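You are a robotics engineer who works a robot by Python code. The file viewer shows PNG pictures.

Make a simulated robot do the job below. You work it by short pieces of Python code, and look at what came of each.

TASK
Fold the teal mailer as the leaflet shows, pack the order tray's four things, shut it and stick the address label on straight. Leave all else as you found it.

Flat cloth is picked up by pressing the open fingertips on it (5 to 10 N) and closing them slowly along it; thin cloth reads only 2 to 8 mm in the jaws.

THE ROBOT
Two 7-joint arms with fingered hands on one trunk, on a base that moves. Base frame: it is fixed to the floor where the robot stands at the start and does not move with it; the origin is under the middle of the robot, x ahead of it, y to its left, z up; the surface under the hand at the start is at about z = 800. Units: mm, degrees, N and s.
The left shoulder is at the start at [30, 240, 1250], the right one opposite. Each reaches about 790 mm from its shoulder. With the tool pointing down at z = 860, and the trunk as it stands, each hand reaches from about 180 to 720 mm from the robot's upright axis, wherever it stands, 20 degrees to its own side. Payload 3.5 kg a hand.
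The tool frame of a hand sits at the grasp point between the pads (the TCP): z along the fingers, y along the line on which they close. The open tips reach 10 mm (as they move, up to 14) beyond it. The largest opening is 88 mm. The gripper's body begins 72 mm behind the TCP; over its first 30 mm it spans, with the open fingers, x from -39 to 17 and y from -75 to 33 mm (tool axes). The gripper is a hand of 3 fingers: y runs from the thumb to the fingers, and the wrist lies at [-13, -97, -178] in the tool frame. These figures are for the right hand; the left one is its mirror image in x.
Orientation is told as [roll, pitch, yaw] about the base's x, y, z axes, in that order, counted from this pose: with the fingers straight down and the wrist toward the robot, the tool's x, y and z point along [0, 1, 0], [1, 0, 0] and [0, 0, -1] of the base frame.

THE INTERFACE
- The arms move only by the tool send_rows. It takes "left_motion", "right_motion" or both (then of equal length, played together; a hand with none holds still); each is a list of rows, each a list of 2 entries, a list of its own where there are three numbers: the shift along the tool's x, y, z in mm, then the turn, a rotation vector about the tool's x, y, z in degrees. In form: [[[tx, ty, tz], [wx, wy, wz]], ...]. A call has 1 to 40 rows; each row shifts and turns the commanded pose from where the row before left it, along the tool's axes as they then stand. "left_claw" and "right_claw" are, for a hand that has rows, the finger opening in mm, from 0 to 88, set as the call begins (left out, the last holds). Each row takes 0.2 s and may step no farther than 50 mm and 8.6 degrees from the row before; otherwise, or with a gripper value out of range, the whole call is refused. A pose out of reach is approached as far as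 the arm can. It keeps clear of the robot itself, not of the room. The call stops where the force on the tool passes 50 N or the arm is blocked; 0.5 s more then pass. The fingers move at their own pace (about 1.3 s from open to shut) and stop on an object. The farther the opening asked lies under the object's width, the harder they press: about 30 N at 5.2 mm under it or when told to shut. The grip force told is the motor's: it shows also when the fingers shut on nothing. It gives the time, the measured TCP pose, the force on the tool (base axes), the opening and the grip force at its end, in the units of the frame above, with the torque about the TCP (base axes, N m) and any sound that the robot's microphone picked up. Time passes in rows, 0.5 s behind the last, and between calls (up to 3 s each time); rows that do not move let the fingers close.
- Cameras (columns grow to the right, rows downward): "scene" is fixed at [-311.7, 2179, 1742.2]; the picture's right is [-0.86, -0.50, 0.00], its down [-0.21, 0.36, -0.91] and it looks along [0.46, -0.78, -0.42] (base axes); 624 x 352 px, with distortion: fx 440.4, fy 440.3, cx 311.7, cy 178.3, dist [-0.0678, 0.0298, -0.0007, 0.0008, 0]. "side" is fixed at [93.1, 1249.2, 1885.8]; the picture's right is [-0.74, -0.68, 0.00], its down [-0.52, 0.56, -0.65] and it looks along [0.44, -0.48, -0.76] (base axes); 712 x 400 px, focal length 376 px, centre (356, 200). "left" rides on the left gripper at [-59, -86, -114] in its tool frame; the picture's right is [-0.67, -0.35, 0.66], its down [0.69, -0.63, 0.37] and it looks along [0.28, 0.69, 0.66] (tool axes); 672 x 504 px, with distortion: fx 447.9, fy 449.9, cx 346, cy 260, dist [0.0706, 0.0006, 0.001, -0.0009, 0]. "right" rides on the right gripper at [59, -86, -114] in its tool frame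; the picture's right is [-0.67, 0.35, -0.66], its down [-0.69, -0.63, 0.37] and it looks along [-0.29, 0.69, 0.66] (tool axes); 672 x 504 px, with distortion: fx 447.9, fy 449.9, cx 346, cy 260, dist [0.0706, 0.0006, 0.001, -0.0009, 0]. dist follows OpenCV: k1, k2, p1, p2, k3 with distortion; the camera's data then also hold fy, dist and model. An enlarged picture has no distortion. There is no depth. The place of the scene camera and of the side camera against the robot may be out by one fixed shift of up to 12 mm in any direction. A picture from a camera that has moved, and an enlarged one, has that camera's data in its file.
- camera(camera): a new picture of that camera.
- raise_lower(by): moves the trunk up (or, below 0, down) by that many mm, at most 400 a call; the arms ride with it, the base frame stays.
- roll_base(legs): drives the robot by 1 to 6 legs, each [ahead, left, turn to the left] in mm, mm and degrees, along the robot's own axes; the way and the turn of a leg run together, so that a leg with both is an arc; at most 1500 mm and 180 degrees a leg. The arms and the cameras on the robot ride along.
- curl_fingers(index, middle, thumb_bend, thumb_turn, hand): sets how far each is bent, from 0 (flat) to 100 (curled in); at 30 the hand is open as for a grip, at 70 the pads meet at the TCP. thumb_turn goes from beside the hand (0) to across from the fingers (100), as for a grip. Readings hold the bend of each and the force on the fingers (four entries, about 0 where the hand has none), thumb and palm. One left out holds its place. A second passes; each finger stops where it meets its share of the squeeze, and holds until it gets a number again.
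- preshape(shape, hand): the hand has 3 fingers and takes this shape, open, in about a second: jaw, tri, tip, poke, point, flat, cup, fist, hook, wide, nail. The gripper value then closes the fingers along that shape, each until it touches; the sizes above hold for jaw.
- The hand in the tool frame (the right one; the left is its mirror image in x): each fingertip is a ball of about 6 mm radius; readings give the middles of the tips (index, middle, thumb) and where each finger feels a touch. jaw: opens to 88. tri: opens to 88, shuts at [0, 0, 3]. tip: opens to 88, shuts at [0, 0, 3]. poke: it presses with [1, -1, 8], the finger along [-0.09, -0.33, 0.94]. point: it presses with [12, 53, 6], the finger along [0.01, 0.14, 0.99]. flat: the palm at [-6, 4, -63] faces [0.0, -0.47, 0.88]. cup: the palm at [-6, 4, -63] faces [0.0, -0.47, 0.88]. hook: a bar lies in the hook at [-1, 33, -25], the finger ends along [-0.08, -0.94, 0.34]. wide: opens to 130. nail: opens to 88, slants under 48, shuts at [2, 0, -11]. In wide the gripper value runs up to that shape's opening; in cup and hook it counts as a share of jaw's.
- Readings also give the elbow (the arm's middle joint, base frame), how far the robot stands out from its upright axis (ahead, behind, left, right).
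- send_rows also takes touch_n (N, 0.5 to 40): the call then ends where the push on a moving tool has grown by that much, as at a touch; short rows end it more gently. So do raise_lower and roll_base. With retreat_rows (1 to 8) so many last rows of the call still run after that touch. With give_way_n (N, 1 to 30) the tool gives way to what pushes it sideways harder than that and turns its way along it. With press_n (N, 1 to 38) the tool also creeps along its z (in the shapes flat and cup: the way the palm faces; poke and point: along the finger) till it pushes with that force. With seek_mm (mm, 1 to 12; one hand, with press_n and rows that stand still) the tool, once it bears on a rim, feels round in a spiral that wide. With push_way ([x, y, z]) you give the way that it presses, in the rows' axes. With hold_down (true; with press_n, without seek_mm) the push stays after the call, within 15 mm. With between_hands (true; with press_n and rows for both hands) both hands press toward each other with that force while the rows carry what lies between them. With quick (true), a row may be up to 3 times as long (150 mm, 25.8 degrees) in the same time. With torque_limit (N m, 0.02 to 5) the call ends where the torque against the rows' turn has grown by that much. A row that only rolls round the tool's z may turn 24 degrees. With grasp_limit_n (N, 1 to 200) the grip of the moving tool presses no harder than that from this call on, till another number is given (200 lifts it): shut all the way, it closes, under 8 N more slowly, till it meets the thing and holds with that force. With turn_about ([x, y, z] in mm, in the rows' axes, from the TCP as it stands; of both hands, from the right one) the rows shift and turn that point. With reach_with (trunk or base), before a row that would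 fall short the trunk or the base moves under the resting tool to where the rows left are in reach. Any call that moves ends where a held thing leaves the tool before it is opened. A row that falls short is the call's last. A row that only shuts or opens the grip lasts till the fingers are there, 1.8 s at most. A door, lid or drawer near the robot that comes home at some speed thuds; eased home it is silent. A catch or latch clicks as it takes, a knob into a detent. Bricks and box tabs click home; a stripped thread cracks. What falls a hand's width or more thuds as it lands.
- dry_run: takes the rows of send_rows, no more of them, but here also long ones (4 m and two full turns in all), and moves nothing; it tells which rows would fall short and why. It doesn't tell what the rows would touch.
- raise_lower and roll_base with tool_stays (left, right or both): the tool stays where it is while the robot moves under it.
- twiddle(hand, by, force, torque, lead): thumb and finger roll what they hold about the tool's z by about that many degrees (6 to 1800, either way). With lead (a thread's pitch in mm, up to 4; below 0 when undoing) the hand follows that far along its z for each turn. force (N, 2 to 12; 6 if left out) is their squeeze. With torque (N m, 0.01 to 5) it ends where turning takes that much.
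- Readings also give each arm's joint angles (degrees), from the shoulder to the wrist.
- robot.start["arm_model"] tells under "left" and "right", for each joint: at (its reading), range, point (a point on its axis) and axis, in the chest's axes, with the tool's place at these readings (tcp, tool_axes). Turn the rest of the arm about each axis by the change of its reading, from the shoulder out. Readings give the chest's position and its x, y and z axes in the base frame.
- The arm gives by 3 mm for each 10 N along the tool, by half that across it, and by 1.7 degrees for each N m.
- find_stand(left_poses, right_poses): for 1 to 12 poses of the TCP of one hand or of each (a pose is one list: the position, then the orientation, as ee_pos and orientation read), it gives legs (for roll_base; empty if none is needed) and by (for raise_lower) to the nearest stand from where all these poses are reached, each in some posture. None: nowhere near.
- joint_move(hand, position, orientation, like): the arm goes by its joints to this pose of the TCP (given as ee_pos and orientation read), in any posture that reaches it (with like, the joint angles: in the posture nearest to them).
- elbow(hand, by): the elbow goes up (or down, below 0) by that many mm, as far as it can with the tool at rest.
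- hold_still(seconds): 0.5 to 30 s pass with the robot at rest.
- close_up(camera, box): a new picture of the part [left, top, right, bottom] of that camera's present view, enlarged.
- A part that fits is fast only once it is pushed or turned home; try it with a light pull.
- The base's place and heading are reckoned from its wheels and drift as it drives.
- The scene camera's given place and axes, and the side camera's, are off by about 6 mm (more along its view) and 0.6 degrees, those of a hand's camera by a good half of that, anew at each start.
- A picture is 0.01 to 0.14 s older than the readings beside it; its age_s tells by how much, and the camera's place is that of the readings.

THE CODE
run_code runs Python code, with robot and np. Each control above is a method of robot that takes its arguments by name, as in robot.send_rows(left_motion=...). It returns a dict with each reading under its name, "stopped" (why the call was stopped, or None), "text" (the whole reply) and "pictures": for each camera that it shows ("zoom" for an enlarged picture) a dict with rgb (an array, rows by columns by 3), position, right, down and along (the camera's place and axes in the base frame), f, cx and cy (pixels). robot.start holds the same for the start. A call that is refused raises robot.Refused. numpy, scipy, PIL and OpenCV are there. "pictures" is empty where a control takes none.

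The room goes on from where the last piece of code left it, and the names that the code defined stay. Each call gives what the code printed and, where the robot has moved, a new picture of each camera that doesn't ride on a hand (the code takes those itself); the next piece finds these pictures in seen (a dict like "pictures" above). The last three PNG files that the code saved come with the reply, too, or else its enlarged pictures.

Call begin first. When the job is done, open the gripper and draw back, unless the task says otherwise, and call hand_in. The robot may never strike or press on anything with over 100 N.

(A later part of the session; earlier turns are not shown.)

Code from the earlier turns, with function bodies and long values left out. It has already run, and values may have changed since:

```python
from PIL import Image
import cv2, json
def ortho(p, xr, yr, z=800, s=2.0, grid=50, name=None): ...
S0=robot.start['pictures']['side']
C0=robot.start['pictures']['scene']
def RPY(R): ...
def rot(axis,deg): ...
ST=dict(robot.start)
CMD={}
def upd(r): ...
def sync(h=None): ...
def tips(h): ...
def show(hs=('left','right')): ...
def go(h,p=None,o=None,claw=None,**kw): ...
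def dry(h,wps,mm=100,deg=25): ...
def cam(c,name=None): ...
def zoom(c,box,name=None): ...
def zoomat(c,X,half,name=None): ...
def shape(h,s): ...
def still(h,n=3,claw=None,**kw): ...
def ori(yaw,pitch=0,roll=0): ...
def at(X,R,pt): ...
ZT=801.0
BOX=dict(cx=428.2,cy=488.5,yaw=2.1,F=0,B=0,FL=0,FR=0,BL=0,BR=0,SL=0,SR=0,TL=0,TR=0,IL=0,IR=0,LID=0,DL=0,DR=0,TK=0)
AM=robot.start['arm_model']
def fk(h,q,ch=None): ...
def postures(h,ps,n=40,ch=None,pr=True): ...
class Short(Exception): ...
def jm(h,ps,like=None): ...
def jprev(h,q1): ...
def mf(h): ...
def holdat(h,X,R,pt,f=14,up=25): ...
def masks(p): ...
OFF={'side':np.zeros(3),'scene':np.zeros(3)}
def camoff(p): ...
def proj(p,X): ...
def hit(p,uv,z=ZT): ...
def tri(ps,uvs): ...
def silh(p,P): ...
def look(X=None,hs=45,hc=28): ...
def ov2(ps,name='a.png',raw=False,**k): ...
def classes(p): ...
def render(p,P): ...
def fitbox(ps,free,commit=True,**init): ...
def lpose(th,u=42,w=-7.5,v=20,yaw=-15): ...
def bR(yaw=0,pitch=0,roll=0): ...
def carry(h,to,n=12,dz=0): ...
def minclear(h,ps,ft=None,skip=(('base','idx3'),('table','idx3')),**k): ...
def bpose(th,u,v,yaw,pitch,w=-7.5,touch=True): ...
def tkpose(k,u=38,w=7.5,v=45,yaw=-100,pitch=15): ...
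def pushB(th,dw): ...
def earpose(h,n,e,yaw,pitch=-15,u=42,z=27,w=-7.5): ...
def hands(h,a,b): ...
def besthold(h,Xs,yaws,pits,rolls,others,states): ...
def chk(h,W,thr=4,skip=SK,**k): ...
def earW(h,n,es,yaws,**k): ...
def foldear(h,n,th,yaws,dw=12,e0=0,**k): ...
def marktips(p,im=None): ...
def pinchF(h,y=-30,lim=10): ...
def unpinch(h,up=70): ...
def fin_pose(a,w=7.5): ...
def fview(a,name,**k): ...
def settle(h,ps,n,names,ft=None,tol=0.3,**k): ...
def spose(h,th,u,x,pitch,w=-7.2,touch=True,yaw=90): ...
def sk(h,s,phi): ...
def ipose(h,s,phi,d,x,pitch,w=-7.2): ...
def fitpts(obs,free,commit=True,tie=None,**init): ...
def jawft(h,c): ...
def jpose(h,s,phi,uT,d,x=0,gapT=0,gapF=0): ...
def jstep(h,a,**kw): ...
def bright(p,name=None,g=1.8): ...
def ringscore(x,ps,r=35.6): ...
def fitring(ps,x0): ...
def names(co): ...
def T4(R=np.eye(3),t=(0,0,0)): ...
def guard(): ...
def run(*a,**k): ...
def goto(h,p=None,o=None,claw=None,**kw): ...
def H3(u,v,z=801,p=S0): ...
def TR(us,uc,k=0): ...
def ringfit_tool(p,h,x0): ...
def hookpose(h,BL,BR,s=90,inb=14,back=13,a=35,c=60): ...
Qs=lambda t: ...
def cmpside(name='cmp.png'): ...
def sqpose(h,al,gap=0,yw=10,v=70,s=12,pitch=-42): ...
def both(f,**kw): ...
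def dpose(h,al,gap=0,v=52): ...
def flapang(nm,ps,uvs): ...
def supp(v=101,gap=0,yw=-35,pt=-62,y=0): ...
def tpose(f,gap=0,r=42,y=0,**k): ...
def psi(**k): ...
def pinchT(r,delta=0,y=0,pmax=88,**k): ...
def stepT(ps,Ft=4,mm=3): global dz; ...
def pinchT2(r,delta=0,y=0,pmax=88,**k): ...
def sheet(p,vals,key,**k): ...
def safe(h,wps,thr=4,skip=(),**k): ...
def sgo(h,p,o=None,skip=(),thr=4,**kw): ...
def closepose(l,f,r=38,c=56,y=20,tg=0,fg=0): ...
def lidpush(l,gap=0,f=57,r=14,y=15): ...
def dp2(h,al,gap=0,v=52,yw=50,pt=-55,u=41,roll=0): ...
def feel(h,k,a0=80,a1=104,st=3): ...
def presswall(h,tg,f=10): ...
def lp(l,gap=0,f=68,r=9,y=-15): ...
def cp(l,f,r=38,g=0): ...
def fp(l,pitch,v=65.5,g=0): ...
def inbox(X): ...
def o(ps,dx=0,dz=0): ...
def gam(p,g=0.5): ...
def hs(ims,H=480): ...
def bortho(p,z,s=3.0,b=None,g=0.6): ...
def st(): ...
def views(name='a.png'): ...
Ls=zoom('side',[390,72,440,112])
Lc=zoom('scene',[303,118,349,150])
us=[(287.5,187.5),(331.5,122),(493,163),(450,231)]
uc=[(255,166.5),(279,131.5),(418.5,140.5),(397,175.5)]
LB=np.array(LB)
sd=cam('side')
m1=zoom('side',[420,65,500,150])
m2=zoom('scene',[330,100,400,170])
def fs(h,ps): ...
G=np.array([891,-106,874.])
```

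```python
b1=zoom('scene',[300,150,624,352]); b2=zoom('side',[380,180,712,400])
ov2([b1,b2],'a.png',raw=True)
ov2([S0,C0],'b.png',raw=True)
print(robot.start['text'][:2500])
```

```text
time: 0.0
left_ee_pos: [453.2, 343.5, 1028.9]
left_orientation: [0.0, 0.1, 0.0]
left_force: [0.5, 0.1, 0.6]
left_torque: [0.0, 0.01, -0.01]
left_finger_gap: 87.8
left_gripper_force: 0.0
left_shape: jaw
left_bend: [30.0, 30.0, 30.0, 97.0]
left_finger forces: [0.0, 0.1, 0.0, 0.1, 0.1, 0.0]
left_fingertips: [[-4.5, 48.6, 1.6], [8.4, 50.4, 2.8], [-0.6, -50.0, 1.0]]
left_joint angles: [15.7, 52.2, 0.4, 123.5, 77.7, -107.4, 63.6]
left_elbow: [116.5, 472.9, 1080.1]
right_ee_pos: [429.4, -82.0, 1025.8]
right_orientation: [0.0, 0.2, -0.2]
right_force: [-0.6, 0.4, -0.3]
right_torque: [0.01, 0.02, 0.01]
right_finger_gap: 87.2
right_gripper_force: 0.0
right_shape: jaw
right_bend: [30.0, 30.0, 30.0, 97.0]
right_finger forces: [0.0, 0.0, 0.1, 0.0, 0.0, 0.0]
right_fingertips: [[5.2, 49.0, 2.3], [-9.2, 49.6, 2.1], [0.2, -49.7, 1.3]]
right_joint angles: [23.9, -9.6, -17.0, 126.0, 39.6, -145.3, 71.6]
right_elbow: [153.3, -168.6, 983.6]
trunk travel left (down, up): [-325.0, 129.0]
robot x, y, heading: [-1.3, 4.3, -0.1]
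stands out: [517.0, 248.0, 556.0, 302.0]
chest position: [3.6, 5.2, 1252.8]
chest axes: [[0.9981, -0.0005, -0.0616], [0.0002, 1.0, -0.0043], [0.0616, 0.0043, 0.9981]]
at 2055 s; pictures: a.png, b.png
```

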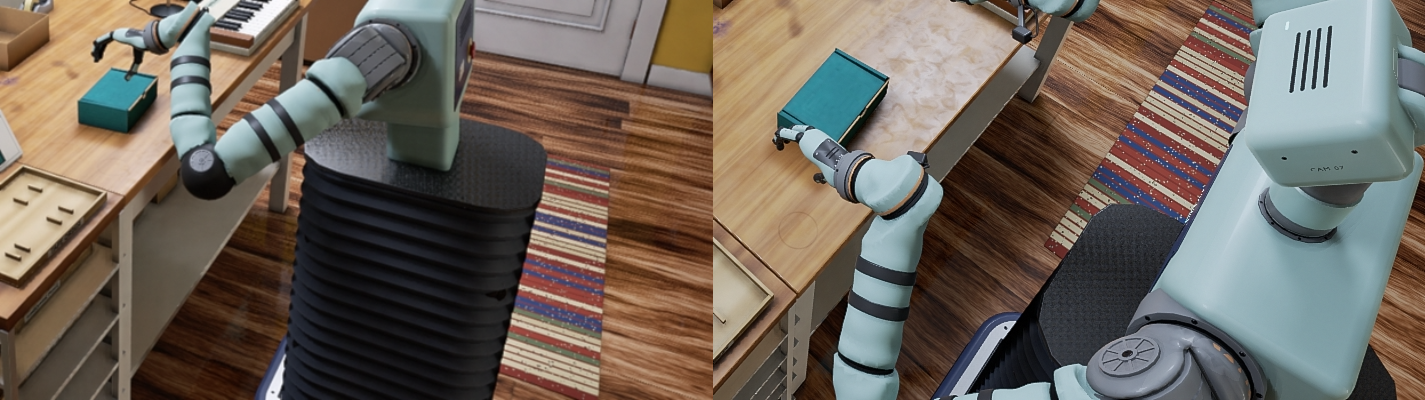

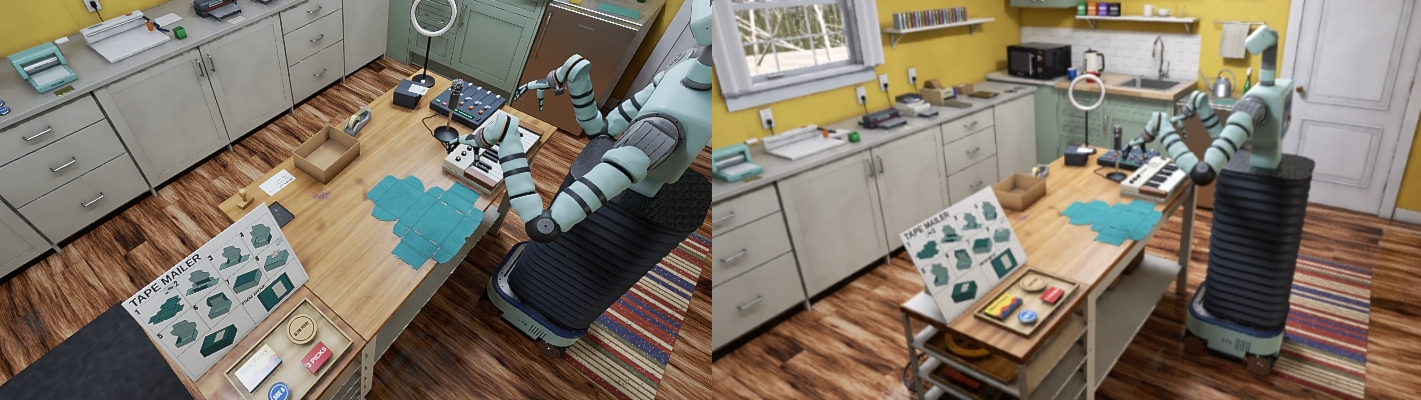

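```python
sd=cam('side'); sc_=cam('scene')
def oo(p,z,cx,cy): return ortho(p,(cx-400,cx+480),(cy-420,cy+420),z=z,s=0.55,grid=100)
row1=np.hstack([oo(S0,230,0,0),oo(C0,230,0,0),oo(S0,0,0,0)])
row2=np.hstack([oo(b2,860,-130,650),oo(b1,860,-130,650),oo(C0,950,0,0)])
Image.fromarray(np.vstack([row1,row2])).save('a.png')
```

```text
at 2055 s; pictures: a.png
```

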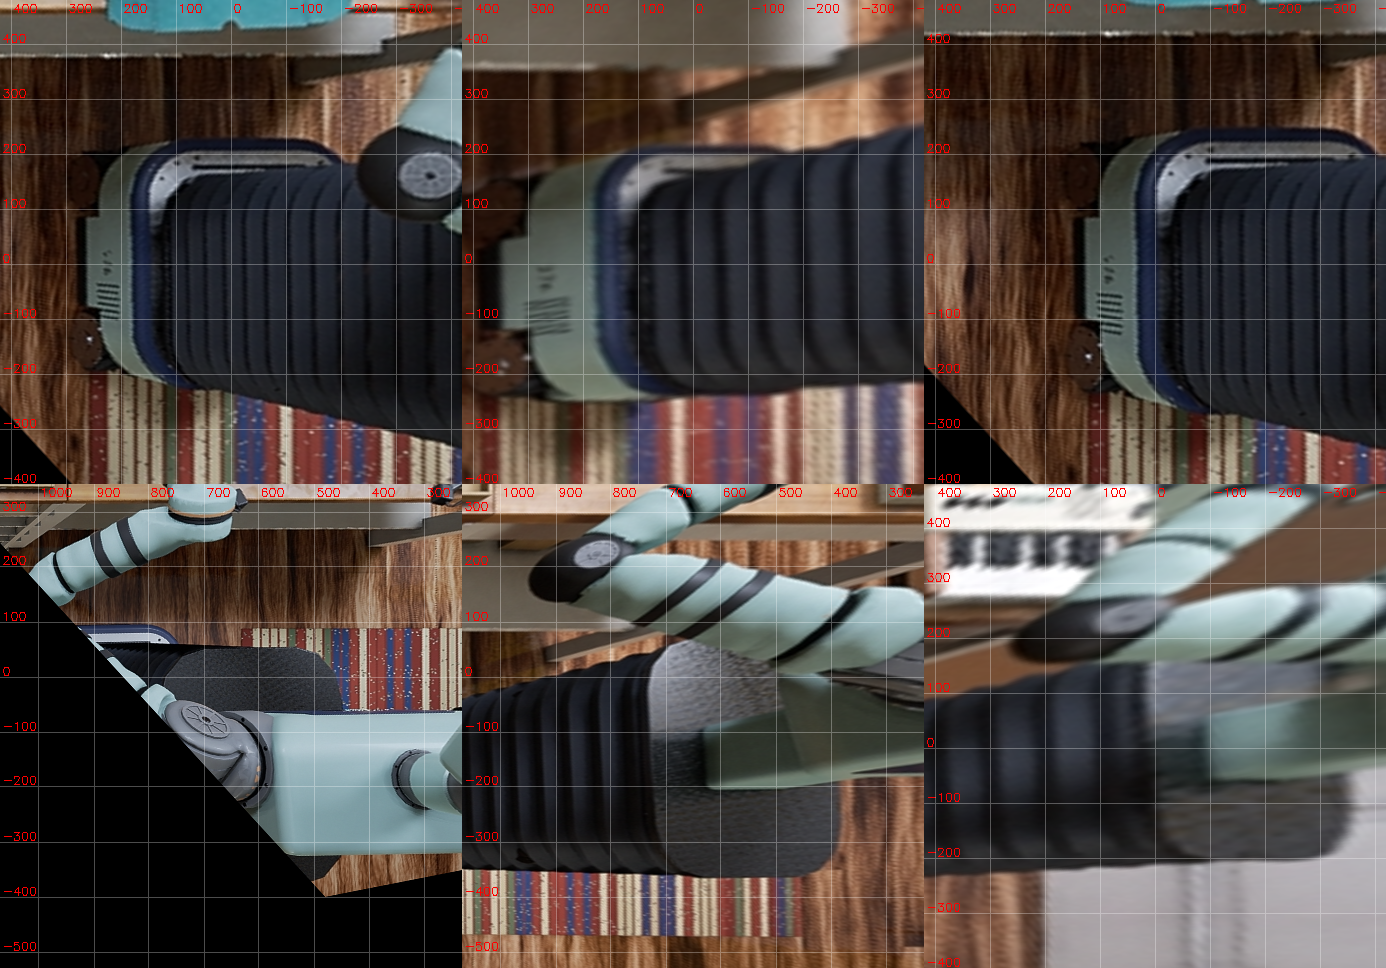

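```python
A_=ortho(S0,(560,1100),(620,1020),z=ZT+10,s=1.6,grid=50); B_=ortho(sd,(560,1100),(620,1020),z=ZT+10,s=1.6,grid=50)
Image.fromarray(np.hstack([A_,B_])).save('a.png')
d=np.abs(np.asarray(S0['rgb']).astype(float)-np.asarray(sd['rgb']).astype(float)).sum(-1)
Image.fromarray(cv2.resize(np.clip(d*1.5,0,255).astype(np.uint8),None,fx=2,fy=2)).save('b.png')
```

```text
at 2055 s; pictures: a.png, b.png
```

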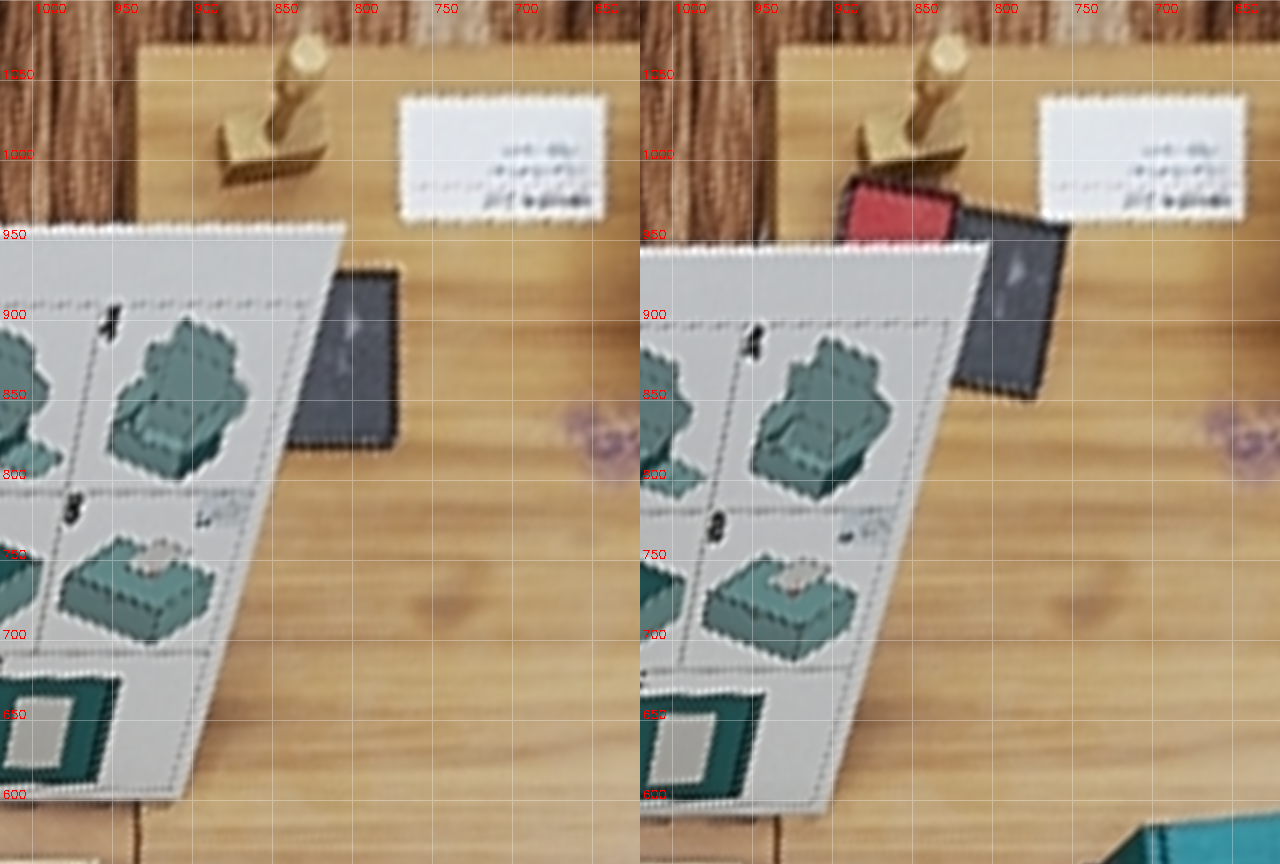

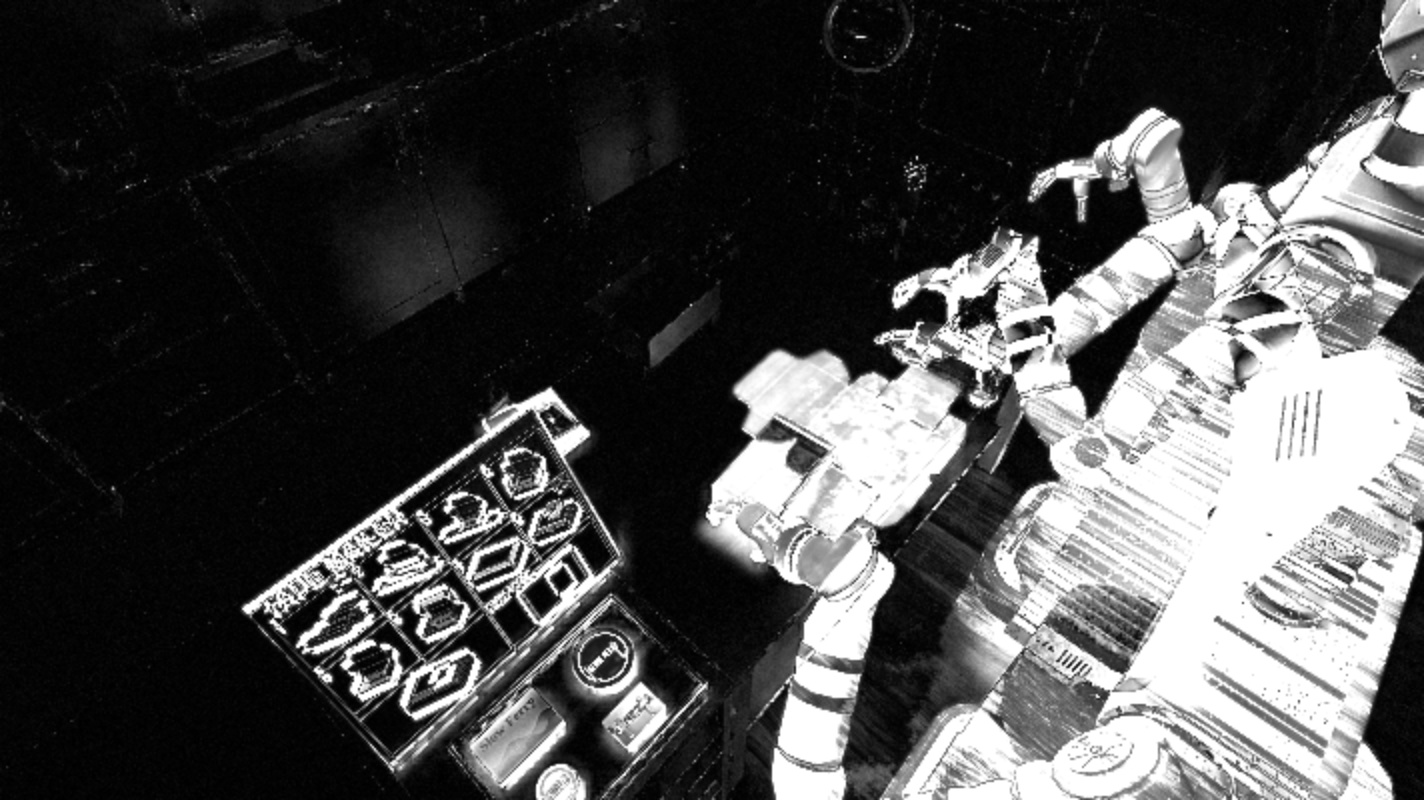

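```python
shape('right','jaw')
sync(); goto('left',np.array([330,900,1100.]),ori(0,-30))
tg=(np.array([330,400,1100.]),ori(0,-30))
P_=postures('right',tg)
goto('right',CMD['right'][0]+[-20,0,60],CMD['right'][1])
jm('right',tg,like=[30,45,-10,120,75,-90,50]); print(ST['right_elbow'],ST['left_elbow'],ST['left_joint angles'])
```

```text
Traceback (most recent call last):
  File "code139", line 12, in goto
    sync(h); r=go(h,p,o,claw=claw,quiet=True,**kw)
               ~~^^^^^^^^^^^^^^^^^^^^^^^^^^^^^^^^^
  File "code6", line 65, in go
    return run(**{h:[(p,o)],h[0]+'c':claw},**kw)
  File "code139", line 9, in run
    guard(); return _run0(*a,**k)
                    ~~~~~^^^^^^^^
  File "code28", line 16, in run
    if 'fall short' in t: raise Short('dry: '+t[:500])
                          ^^^^^^^^^^^^^^^^^^^^^^^^^^^^
Short: dry: left hand would fall short: row 6 (row 6: joint 4 at its end (1 is at the shoulder); short by 9.0 mm and 0.0 degrees; another posture of the arm reaches the last pose; with reach_with the robot looks for a place from which the rows are in reach)
left fingertips at the last pose, as now bent (base frame): [[360.0, 894.0, 1116.0], [361.0, 908.0, 1115.0], [300.0, 899.0, 1081.0]]
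at 2056 s; pictures: scene, side
```

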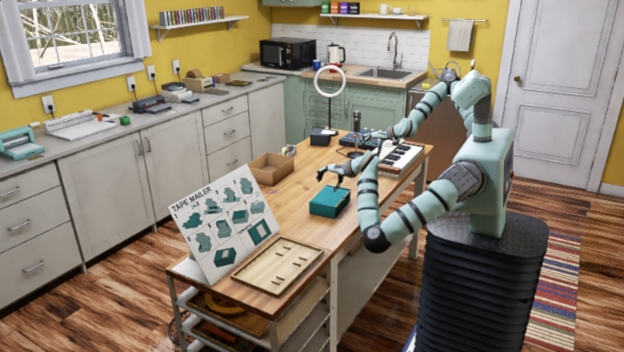

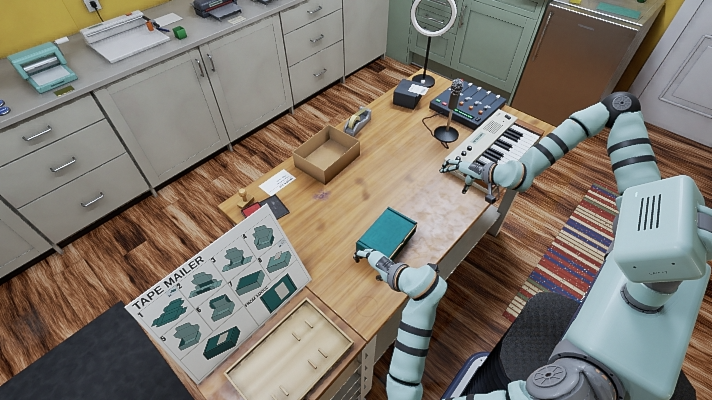

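```python
sync(); goto('left',np.array([395,880,1110.]),ori(0,-30))
tg=(np.array([395,410,1110.]),ori(0,-30))
P_=postures('right',tg)
goto('right',CMD['right'][0]+[0,0,60],CMD['right'][1])
jm('right',tg,like=[30,45,-10,120,75,-90,50]); print(ST['right_elbow'],ST['left_elbow'],ST['left_joint angles'])
```

```text
L p [ 394.6  879.5 1110.4] o [  0.  -29.9  -0.1] F [0.5, -0.2, 0.2] gap 56.1 gf 0.1 ff [0.0, 0.0, 0.0, 0.0, 0.0, 0.0] cmd-err [-0.4 -0.5  0.4]
[  46.   26.    5.  130.   60. -127.   64.] margin 14 elbow [144. 311. 953.]
[  48.   54.  -11.  130.   66. -110.   82.] margin 14 elbow [ 119.  201. 1033.]
[  50.    5.   16.  130.   49. -132.   45.] margin 14 elbow [152. 412. 937.]
[ 86.  87. -66. 132.  60. -77. 104.] margin 12 elbow [  73.  152. 1221.]
[ 56. -11.  27. 131. 122. 129. 112.] margin 12 elbow [152. 498. 956.]
[-37. 136.  49. 124.  53. -56. 117.] margin 11 elbow [  38.  202. 1318.]
[  62.  -19.   35.  131.   28. -126.   13.] margin 4 elbow [149. 539. 977.]
R p [ 413.   444.  1091.2] o [ -0.6 -24.9   0.4] F [0.1, -0.7, -0.2] gap 81.9 gf 0.0 ff [0.0, 0.0, 0.0, 0.0, 0.0, 0.0] cmd-err [0.8 1.2 0.3]
R p [ 395.   410.  1109.4] o [  0.  -30.   -0.1] F [-0.2, 0.6, -0.5] gap 81.9 gf 0.1 ff [0.0, 0.0, 0.0, 0.1, 0.1, 0.0] cmd-err [0. 0. 0.]
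[58.7, 77.3, -32.7, 132.4, 62.9, -89.8, 95.4]
[87.8, 150.5, 1150.5] [124.0, 1091.3, 1037.7] [47.6, 53.0, -11.3, 132.1, 64.9, -111.9, 84.1]
at 2064 s; pictures: scene, side
```

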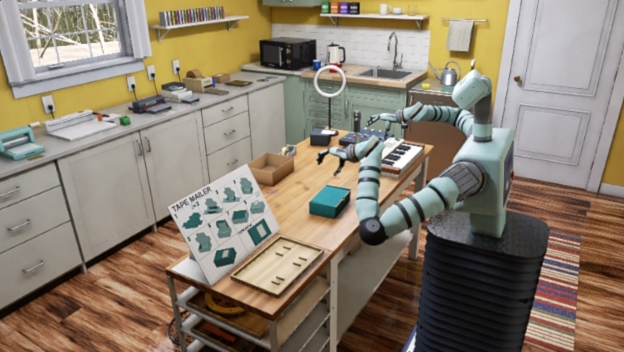

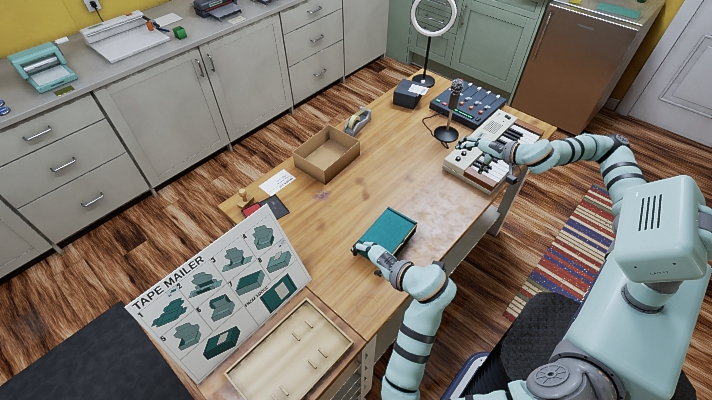

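```python
def drive(x,y,hd):
    x0,y0,h0=ST['robot x, y, heading']; d=rot([0,0,1],-h0)@np.array([x-x0,y-y0,0])
    r=upd(robot.roll_base(legs=[[float(d[0]),float(d[1]),0.]] if abs(hd-h0)<1 else [[float(d[0]),float(d[1]),0.],[0.,0.,float(hd-h0)]])); sync(); print(r['stopped'],ST['robot x, y, heading']); return r
r=drive(-130,445,-25)
if not r['stopped']: r=drive(60,445,ST['robot x, y, heading'][2])
show('left'); show('right'); print(ST['chest position'])
```

```text
None [-131.4, 443.2, -25.6]
None [54.5, 446.4, -25.5]
L p [ 632.5  432.3 1108.3] o [  0.  -29.8 -25.4] F [0.3, -0.1, -0.4] gap 56.1 gf 0.0 ff [0.0, 0.0, 0.1, 0.0, 0.1, 0.0] cmd-err [0. 0. 0.]
R p [ 432.7    6.6 1108.3] o [  0.  -29.9 -25.2] F [-0.7, -0.7, 0.2] gap 81.9 gf 0.3 ff [0.0, 0.1, 0.0, 0.1, 0.0, 0.0] cmd-err [0. 0. 0.]
[69.4, 442.6, 1152.9]
at 2071 s; pictures: scene, side
```

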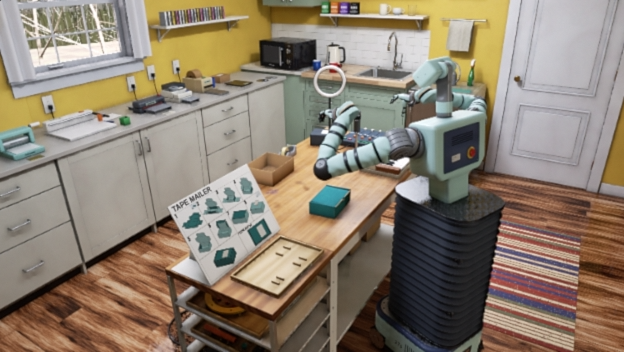

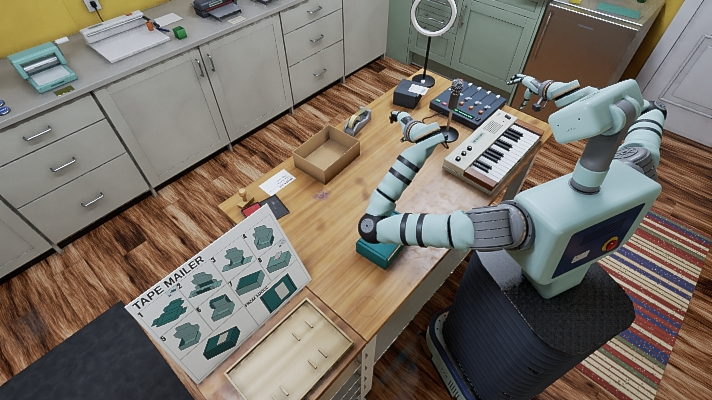

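```python
r=upd(robot.raise_lower(by=-100)); sync(); print(r['stopped'],ST['chest position'],ST['left_elbow'],ST['right_elbow']); show('left'); show('right')
def armpts(h):
    p,R,pts,axs=fk(h,ST[h+'_joint angles']); return np.round(pts[[1,3,5]])
goto('left',np.array([700,600,1020.]),ori(-5,-30),claw=36); print(armpts('left').tolist())
goto('left',np.array([800,720,980.]),ori(10,-30)); print(armpts('left').tolist(),ST['left_joint angles'])
pl=cam('left','a.png')
```

```text
None [107.0, 424.1, 1044.4] [510.5, 777.8, 998.0] [58.9, -116.3, 1043.5]
L p [ 628.5  431.1 1012.3] o [  0.  -29.8 -25.4] F [-1.1, 0.1, 0.4] gap 56.1 gf 0.0 ff [0.1, 0.0, 0.0, 0.0, 0.0, 0.0] cmd-err [0. 0. 0.]
R p [ 428.     7.3 1011.4] o [  0.1 -30.1 -25.2] F [-0.2, -0.3, 0.3] gap 81.9 gf 0.1 ff [0.1, 0.0, 0.0, 0.0, 0.0, 0.0] cmd-err [0. 0. 0.]
L p [ 700.5  599.6 1020.1] o [  0.3 -30.2  -5.1] F [-0.6, -0.4, -0.2] gap 36.1 gf 0.1 ff [0.0, 0.0, 0.0, 0.0, 0.0, 0.0] cmd-err [ 0.5 -0.4  0.1]
[[244.0, 624.0, 1026.0], [426.0, 862.0, 986.0], [521.0, 629.0, 1124.0]]
L p [801.1 718.9 981.8] o [  0.  -30.1   9.9] F [-0.6, 0.7, -1.2] gap 36.1 gf 0.0 ff [0.0, 0.1, 0.1, 0.0, 0.0, 0.0] cmd-err [ 1.1 -1.1  1.8]
[[243.0, 624.0, 1026.0], [419.0, 859.0, 952.0], [620.0, 704.0, 1087.0]] [18.7, 73.8, 23.0, 108.6, 54.6, -86.9, 73.3]
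at 2082 s; pictures: scene, side, a.png
```

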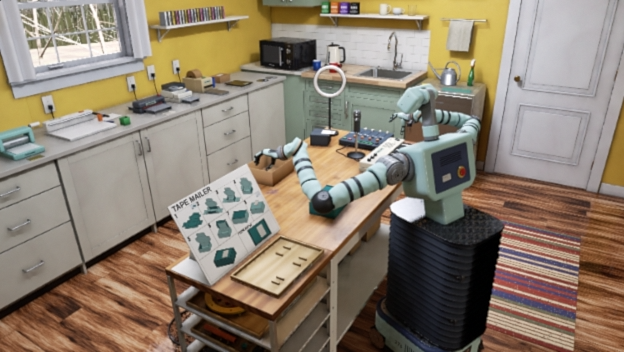

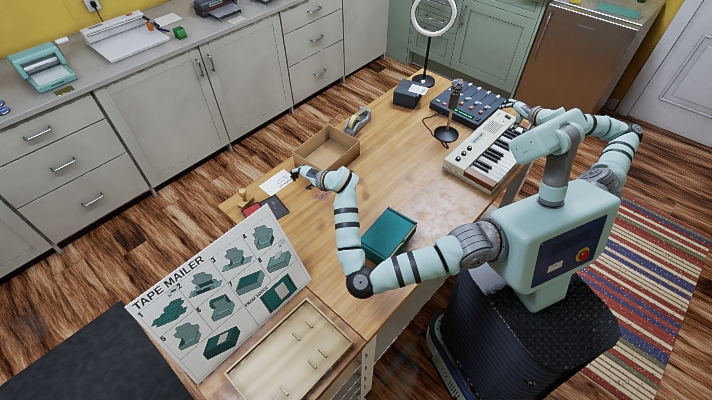

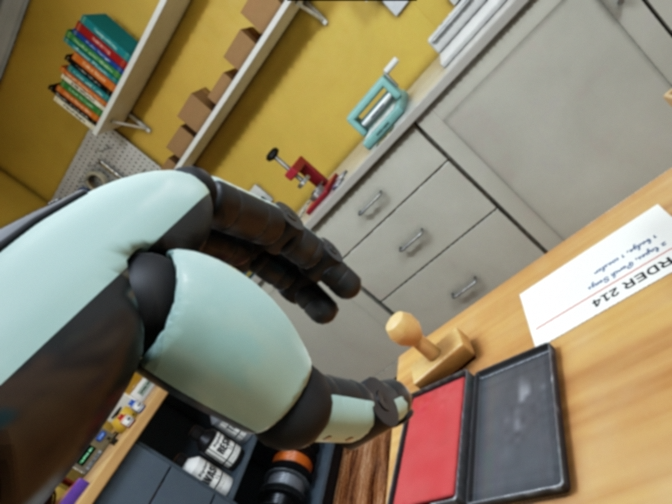

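```python
r=upd(robot.elbow(hand='left',by=50)); sync(); print(ST['left_elbow'])
goto('left',np.array([850,760,920.]),ori(12,-22),claw=36); print(armpts('left').tolist(),ST['left_joint angles'])
T_=tips('left').mean(0)
sa=zoomat('side',T_,14); sb=zoomat('scene',T_,12)
Image.fromarray(hs([marktips(sa),marktips(sb)],400)).save('b.png')
pl=cam('left'); Image.fromarray(marktips(pl)).save('a.png')
ortho(pl,(820,1040),(720,920),z=ZT+6,s=3,grid=20,name='c.png');
```

```text
[412.9, 874.1, 998.5]
L p [851.7 760.3 921.1] o [  0.  -21.7  12.1] F [0.1, 0.1, -0.5] gap 36.1 gf 0.1 ff [0.0, 0.0, 0.0, 0.0, 0.1, 0.1] cmd-err [1.7 0.3 1.1]
[[245.0, 623.0, 1027.0], [434.0, 855.0, 983.0], [689.0, 741.0, 1050.0]] [23.8, 80.3, 7.3, 88.8, 57.7, -71.1, 68.0]
at 2087 s; pictures: scene, side, b.png, a.png, c.png
```

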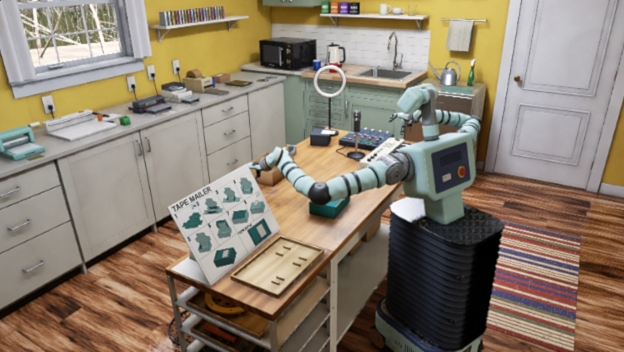

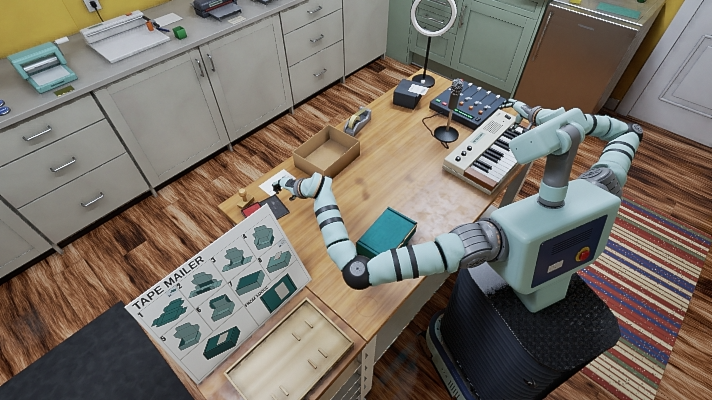

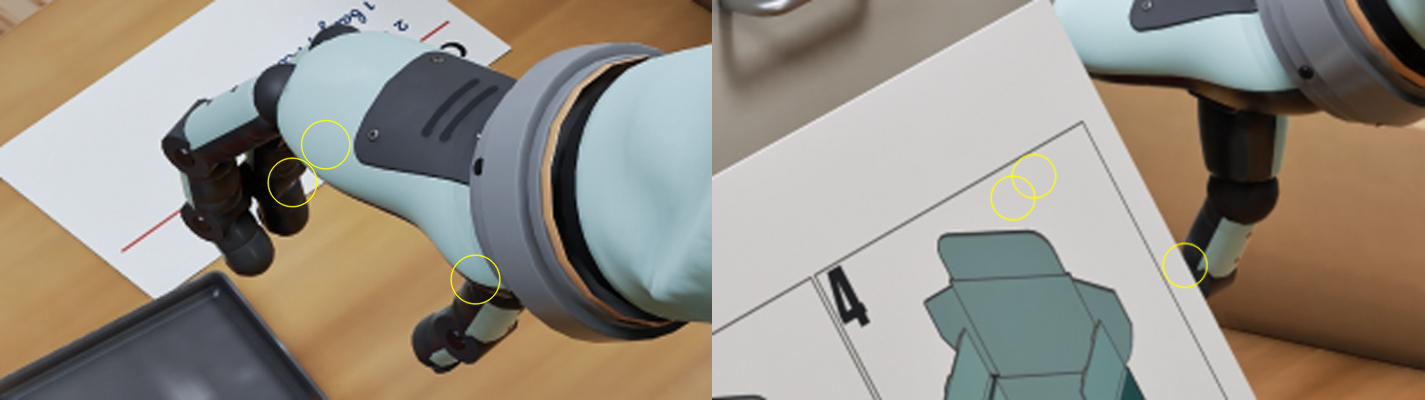

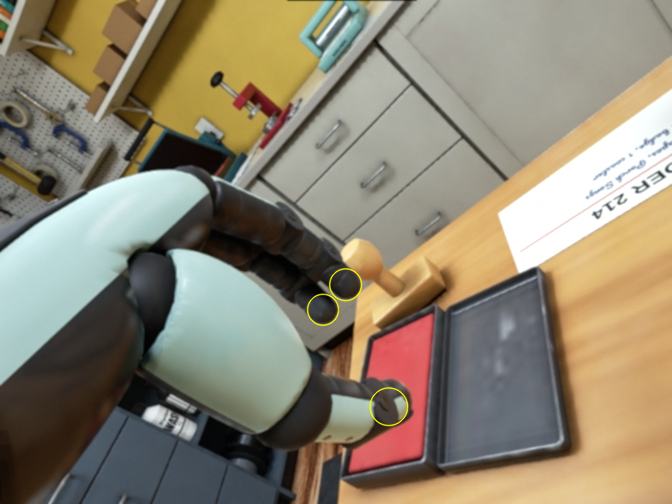

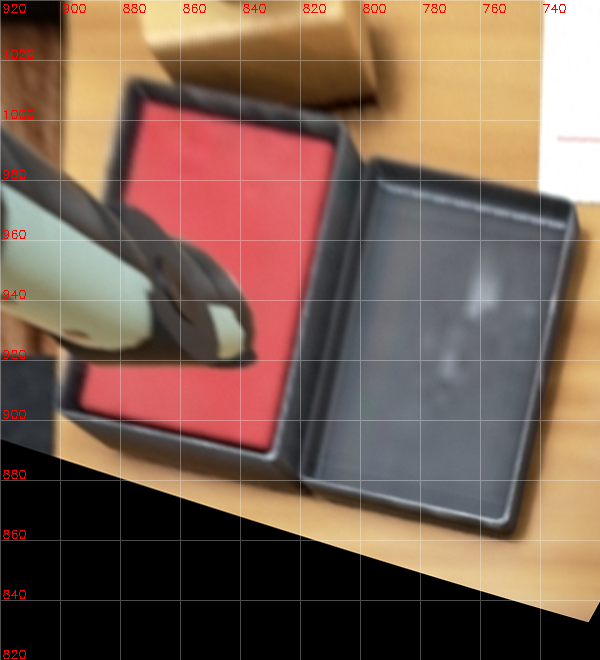

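```python
def recal(p,c,h,uvs,idx=(0,1,2),commit=True):
    T=tips(h); d=[]
    for i,uv in zip(idx,uvs): d.append(hit(p,uv,T[i][2]).ravel()-T[i])
    d=np.array(d); print(np.round(d,1))
    if commit: OFF[c]=OFF[c]+d.mean(0)*[1,1,0]
    return d.mean(0)
OFF_old={k_:v.copy() for k_,v in OFF.items()}
d=recal(sa,'side','left',[(283,211),(248,252),(437,343)]); OFF['scene']=OFF['scene']+d*[1,1,0]; print(OFF)
Image.fromarray(hs([marktips(sa),marktips(sb)],400)).save('b.png')
still('left',6,claw=10,quiet=True); still('left',6,claw=0,grasp_limit_n=6,quiet=True); print(ST['left_fingertips'])
Rp=ori(14,-24); Xp=np.array([914,782,ZT+3+6.])
tg=at(Xp,Rp,[0,-3,3])
dry('left',[(tg[0]+[0,0,30],Rp),(tg[0]+[0,0,-5],Rp)])
goto('left',tg[0]+[-10,0,60],Rp); print(armpts('left').tolist())
goto('left',tg[0]+[0,0,18],Rp); print(armpts('left').tolist())
pl=cam('left'); sa=zoomat('side',Xp,22); Image.fromarray(hs([marktips(pl),marktips(sa)],480)).save('a.png')
```

```text
[[-9.3 21.1  0. ]
 [-9.7 21.7  0. ]
 [-8.7 19.6  0. ]]
{'side': array([-8.8026138 , 31.1179421 ,  1.12004445]), 'scene': array([-25.96135682,  24.85604478,  -1.40497312])}
[[-4.8, 2.6, 3.0], [9.4, 1.2, 2.3], [0.3, -5.5, 1.5]]
dry: every row is in reach
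left fingertips at the last pose, as now bent (base frame): [[921.0, 778.0, 808.0], [915.0, 791.0, 809.0], [913.0, 782.0, 807.0]]
L p [907.5 783.2 875.1] o [ -0.3 -24.2  14.1] F [0.1, -0.2, 0.8] gap 0.0 gf 5.9 ff [0.0, 0.0, 0.0, 0.0, 0.0, 0.0] cmd-err [2.  0.8 1.1]
[[249.0, 620.0, 1028.0], [465.0, 818.0, 954.0], [742.0, 758.0, 998.0]]
L p [916.6 782.3 831.8] o [  0.2 -24.   13.8] F [0.3, 0.5, 0.5] gap 0.0 gf 6.5 ff [0.0, 0.0, 0.0, 0.0, 0.0, 0.0] cmd-err [ 1.1 -0.1 -0.2]
[[249.0, 620.0, 1028.0], [470.0, 805.0, 936.0], [752.0, 756.0, 957.0]]
at 2098 s; pictures: scene, side, b.png, a.png
```

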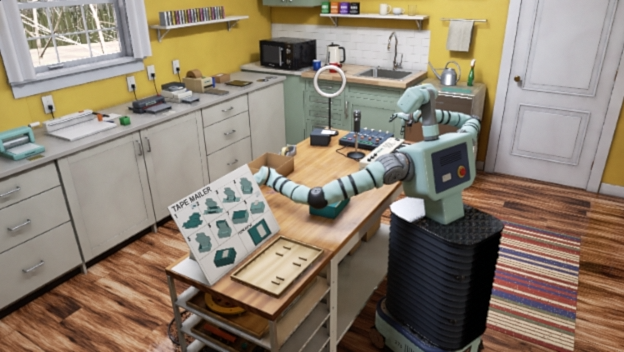

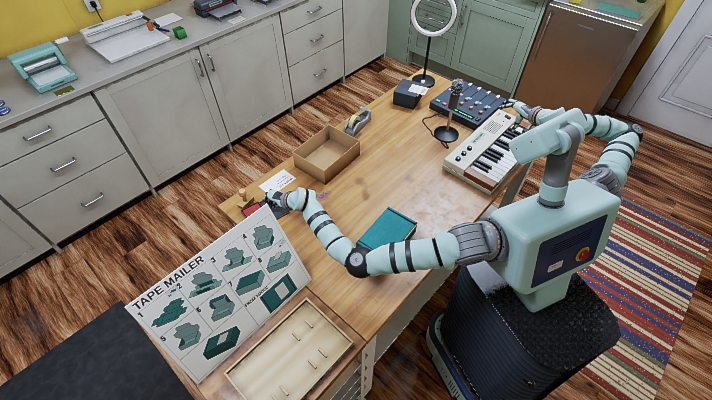

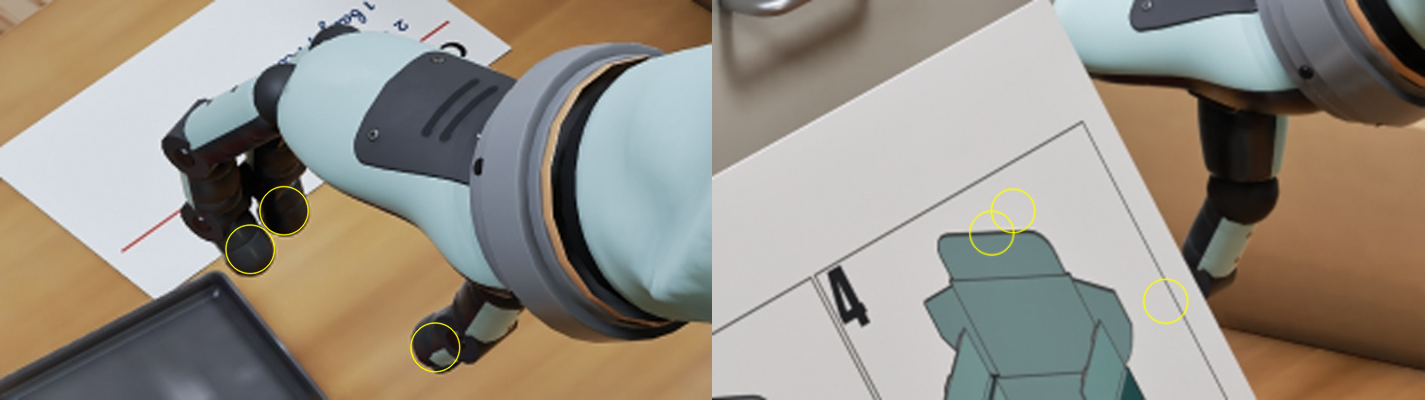

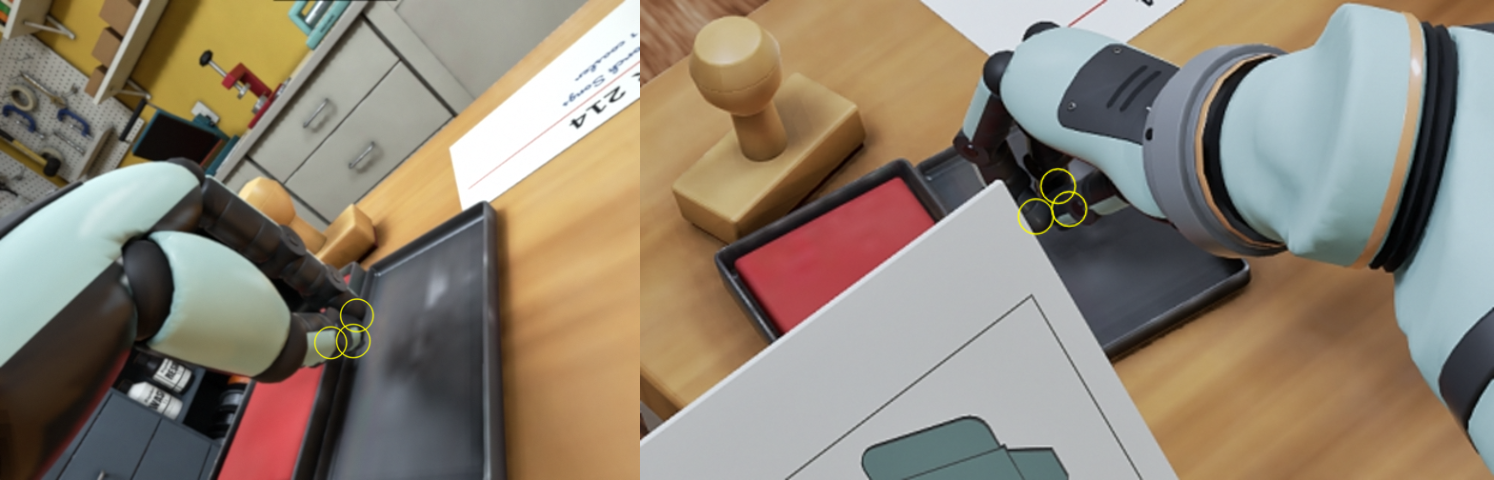

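```python
r=go('left',tg[0]+[0,0,-8],mm=2,touch_n=2.5,quiet=True); print(r['stopped']); sync('left')
go('left',CMD['left'][0]+[0,0,-1.8],quiet=True); still('left',2,quiet=True); print(mf('left'),np.round(tips('left'),1).tolist())
if mf('left')[2]>2:
    for i in range(3):
        go('left',CMD['left'][0]+np.array([-39,6,0])/3,quiet=True,mm=3); still('left',1,quiet=True); print(mf('left'),np.round(tips('left')[2],1),armpts('left')[1])
sync('left'); go('left',CMD['left'][0]+[0,0,30],quiet=True); go('left',CMD['left'][0]+[0,-50,40],quiet=True); print(armpts('left').tolist())
def padcmp():
    sz=zoom('side',[200,165,320,235])
    A_=ortho(S0,(790,1060),(700,920),z=ZT+8,s=2.6,grid=20); B_=ortho(sz,(790,1060),(700,920),z=ZT+8,s=2.6,grid=20)
    Image.fromarray(np.hstack([A_,B_])).save('a.png')
padcmp()
```

```text
stopped in row 12 (left hand): the force on the tool changed by as much as was asked; the commanded pose now lies on the row's line, as far along as the tool got
[-0.09 -0.34  3.29] [[922.4, 780.0, 813.4], [917.3, 792.5, 813.6], [915.4, 783.8, 812.2]]
[ 0.75 -0.42  4.29] [903.4 783.6 811.3] [459. 811. 926.]
[1.38 0.53 3.87] [890.5 785.  812.1] [448. 822. 925.]
[ 0.67 -0.32  2.76] [876.2 788.3 811.6] [437. 833. 925.]
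[[248.0, 621.0, 1028.0], [456.0, 822.0, 942.0], [714.0, 711.0, 1006.0]]
at 2112 s; pictures: scene, side, a.png
```

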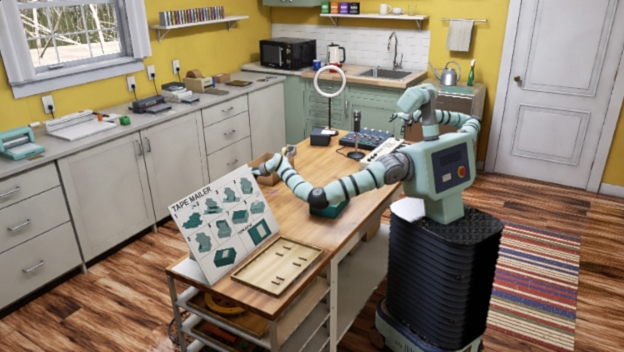

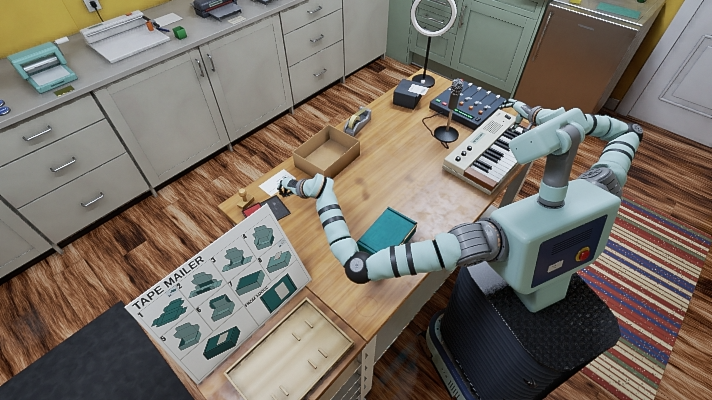

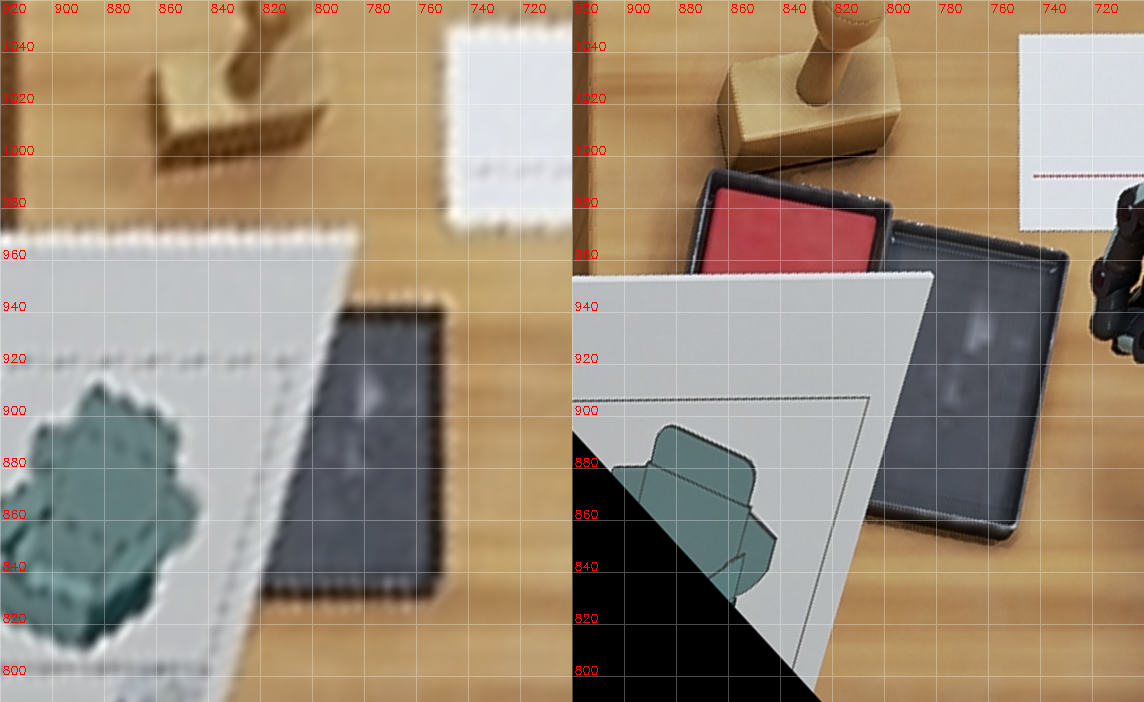

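```python
shape('left','point'); sync('left'); print(ST['left_fingertips'])
Rp=ori(14,-17); Xp=np.array([915,784,811.5]); tg=at(Xp,Rp,ST['left_fingertips'][0])
goto('left',tg[0]+[0,0,45],Rp); goto('left',tg[0]+[0,0,10],Rp); print(armpts('left').tolist(),np.round(tips('left'),1).tolist())
r=go('left',tg[0]+[0,0,-8],mm=2,touch_n=2,quiet=True); print(r['stopped']); sync('left')
go('left',CMD['left'][0]+[0,0,-1.8],quiet=True); still('left',2,quiet=True); print(mf('left'),ST['left_finger forces'],np.round(tips('left')[0],1).tolist())
if mf('left')[2]>1.5:
    for i in range(3):
        go('left',CMD['left'][0]+np.array([-36,8,0])/3,quiet=True,mm=3); still('left',1,quiet=True); print(mf('left'),np.round(tips('left')[0],1),armpts('left')[1])
sync('left'); go('left',CMD['left'][0]+[0,0,30],quiet=True); go('left',CMD['left'][0]+[0,-50,40],quiet=True); print(armpts('left').tolist())
padcmp()
```

```text
[[-12.5, 56.1, -1.3], [7.5, -5.7, -45.7], [-16.3, 28.4, -22.8]]
L p [859.5 781.1 839.3] o [ -0.2 -16.8  13.9] F [-0.2, 0.6, -1.3] gap 0.0 gf 0.1 ff [0.1, 0.0, 0.0, 0.1, 0.0, 0.0] cmd-err [-0.8 -2.1  0.4]
L p [860.1 782.4 805.1] o [ -0.2 -17.1  14.3] F [-0.4, 0.4, -0.4] gap 0.0 gf 0.1 ff [0.0, 0.1, 0.1, 0.0, 0.1, 0.0] cmd-err [-0.2 -0.8  1.2]
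[[246.0, 622.0, 1026.0], [435.0, 837.0, 929.0], [712.0, 760.0, 948.0]] [[911.5, 783.2, 821.3], [839.6, 785.6, 850.0], [881.4, 772.9, 834.1]]
stopped in row 9 (left hand): the force on the tool changed by as much as was asked; the commanded pose now lies on the row's line, as far along as the tool got
[ 0.95 -0.05  3.11] [3.7, 0.1, 0.0, 0.0, 0.0, 0.0] [911.5, 780.7, 808.3]
[ 0.48 -0.31  4.11] [899.7 782.9 807. ] [424. 843. 923.]
[ 0.86 -0.34  3.72] [886.2 786.8 807.2] [414. 852. 924.]
[ 0.67 -0.19  3.02] [874.4 790.4 808.4] [404. 860. 926.]
[[245.0, 623.0, 1026.0], [428.0, 852.0, 950.0], [677.0, 717.0, 1003.0]]
at 2132 s; pictures: scene, side, a.png
```

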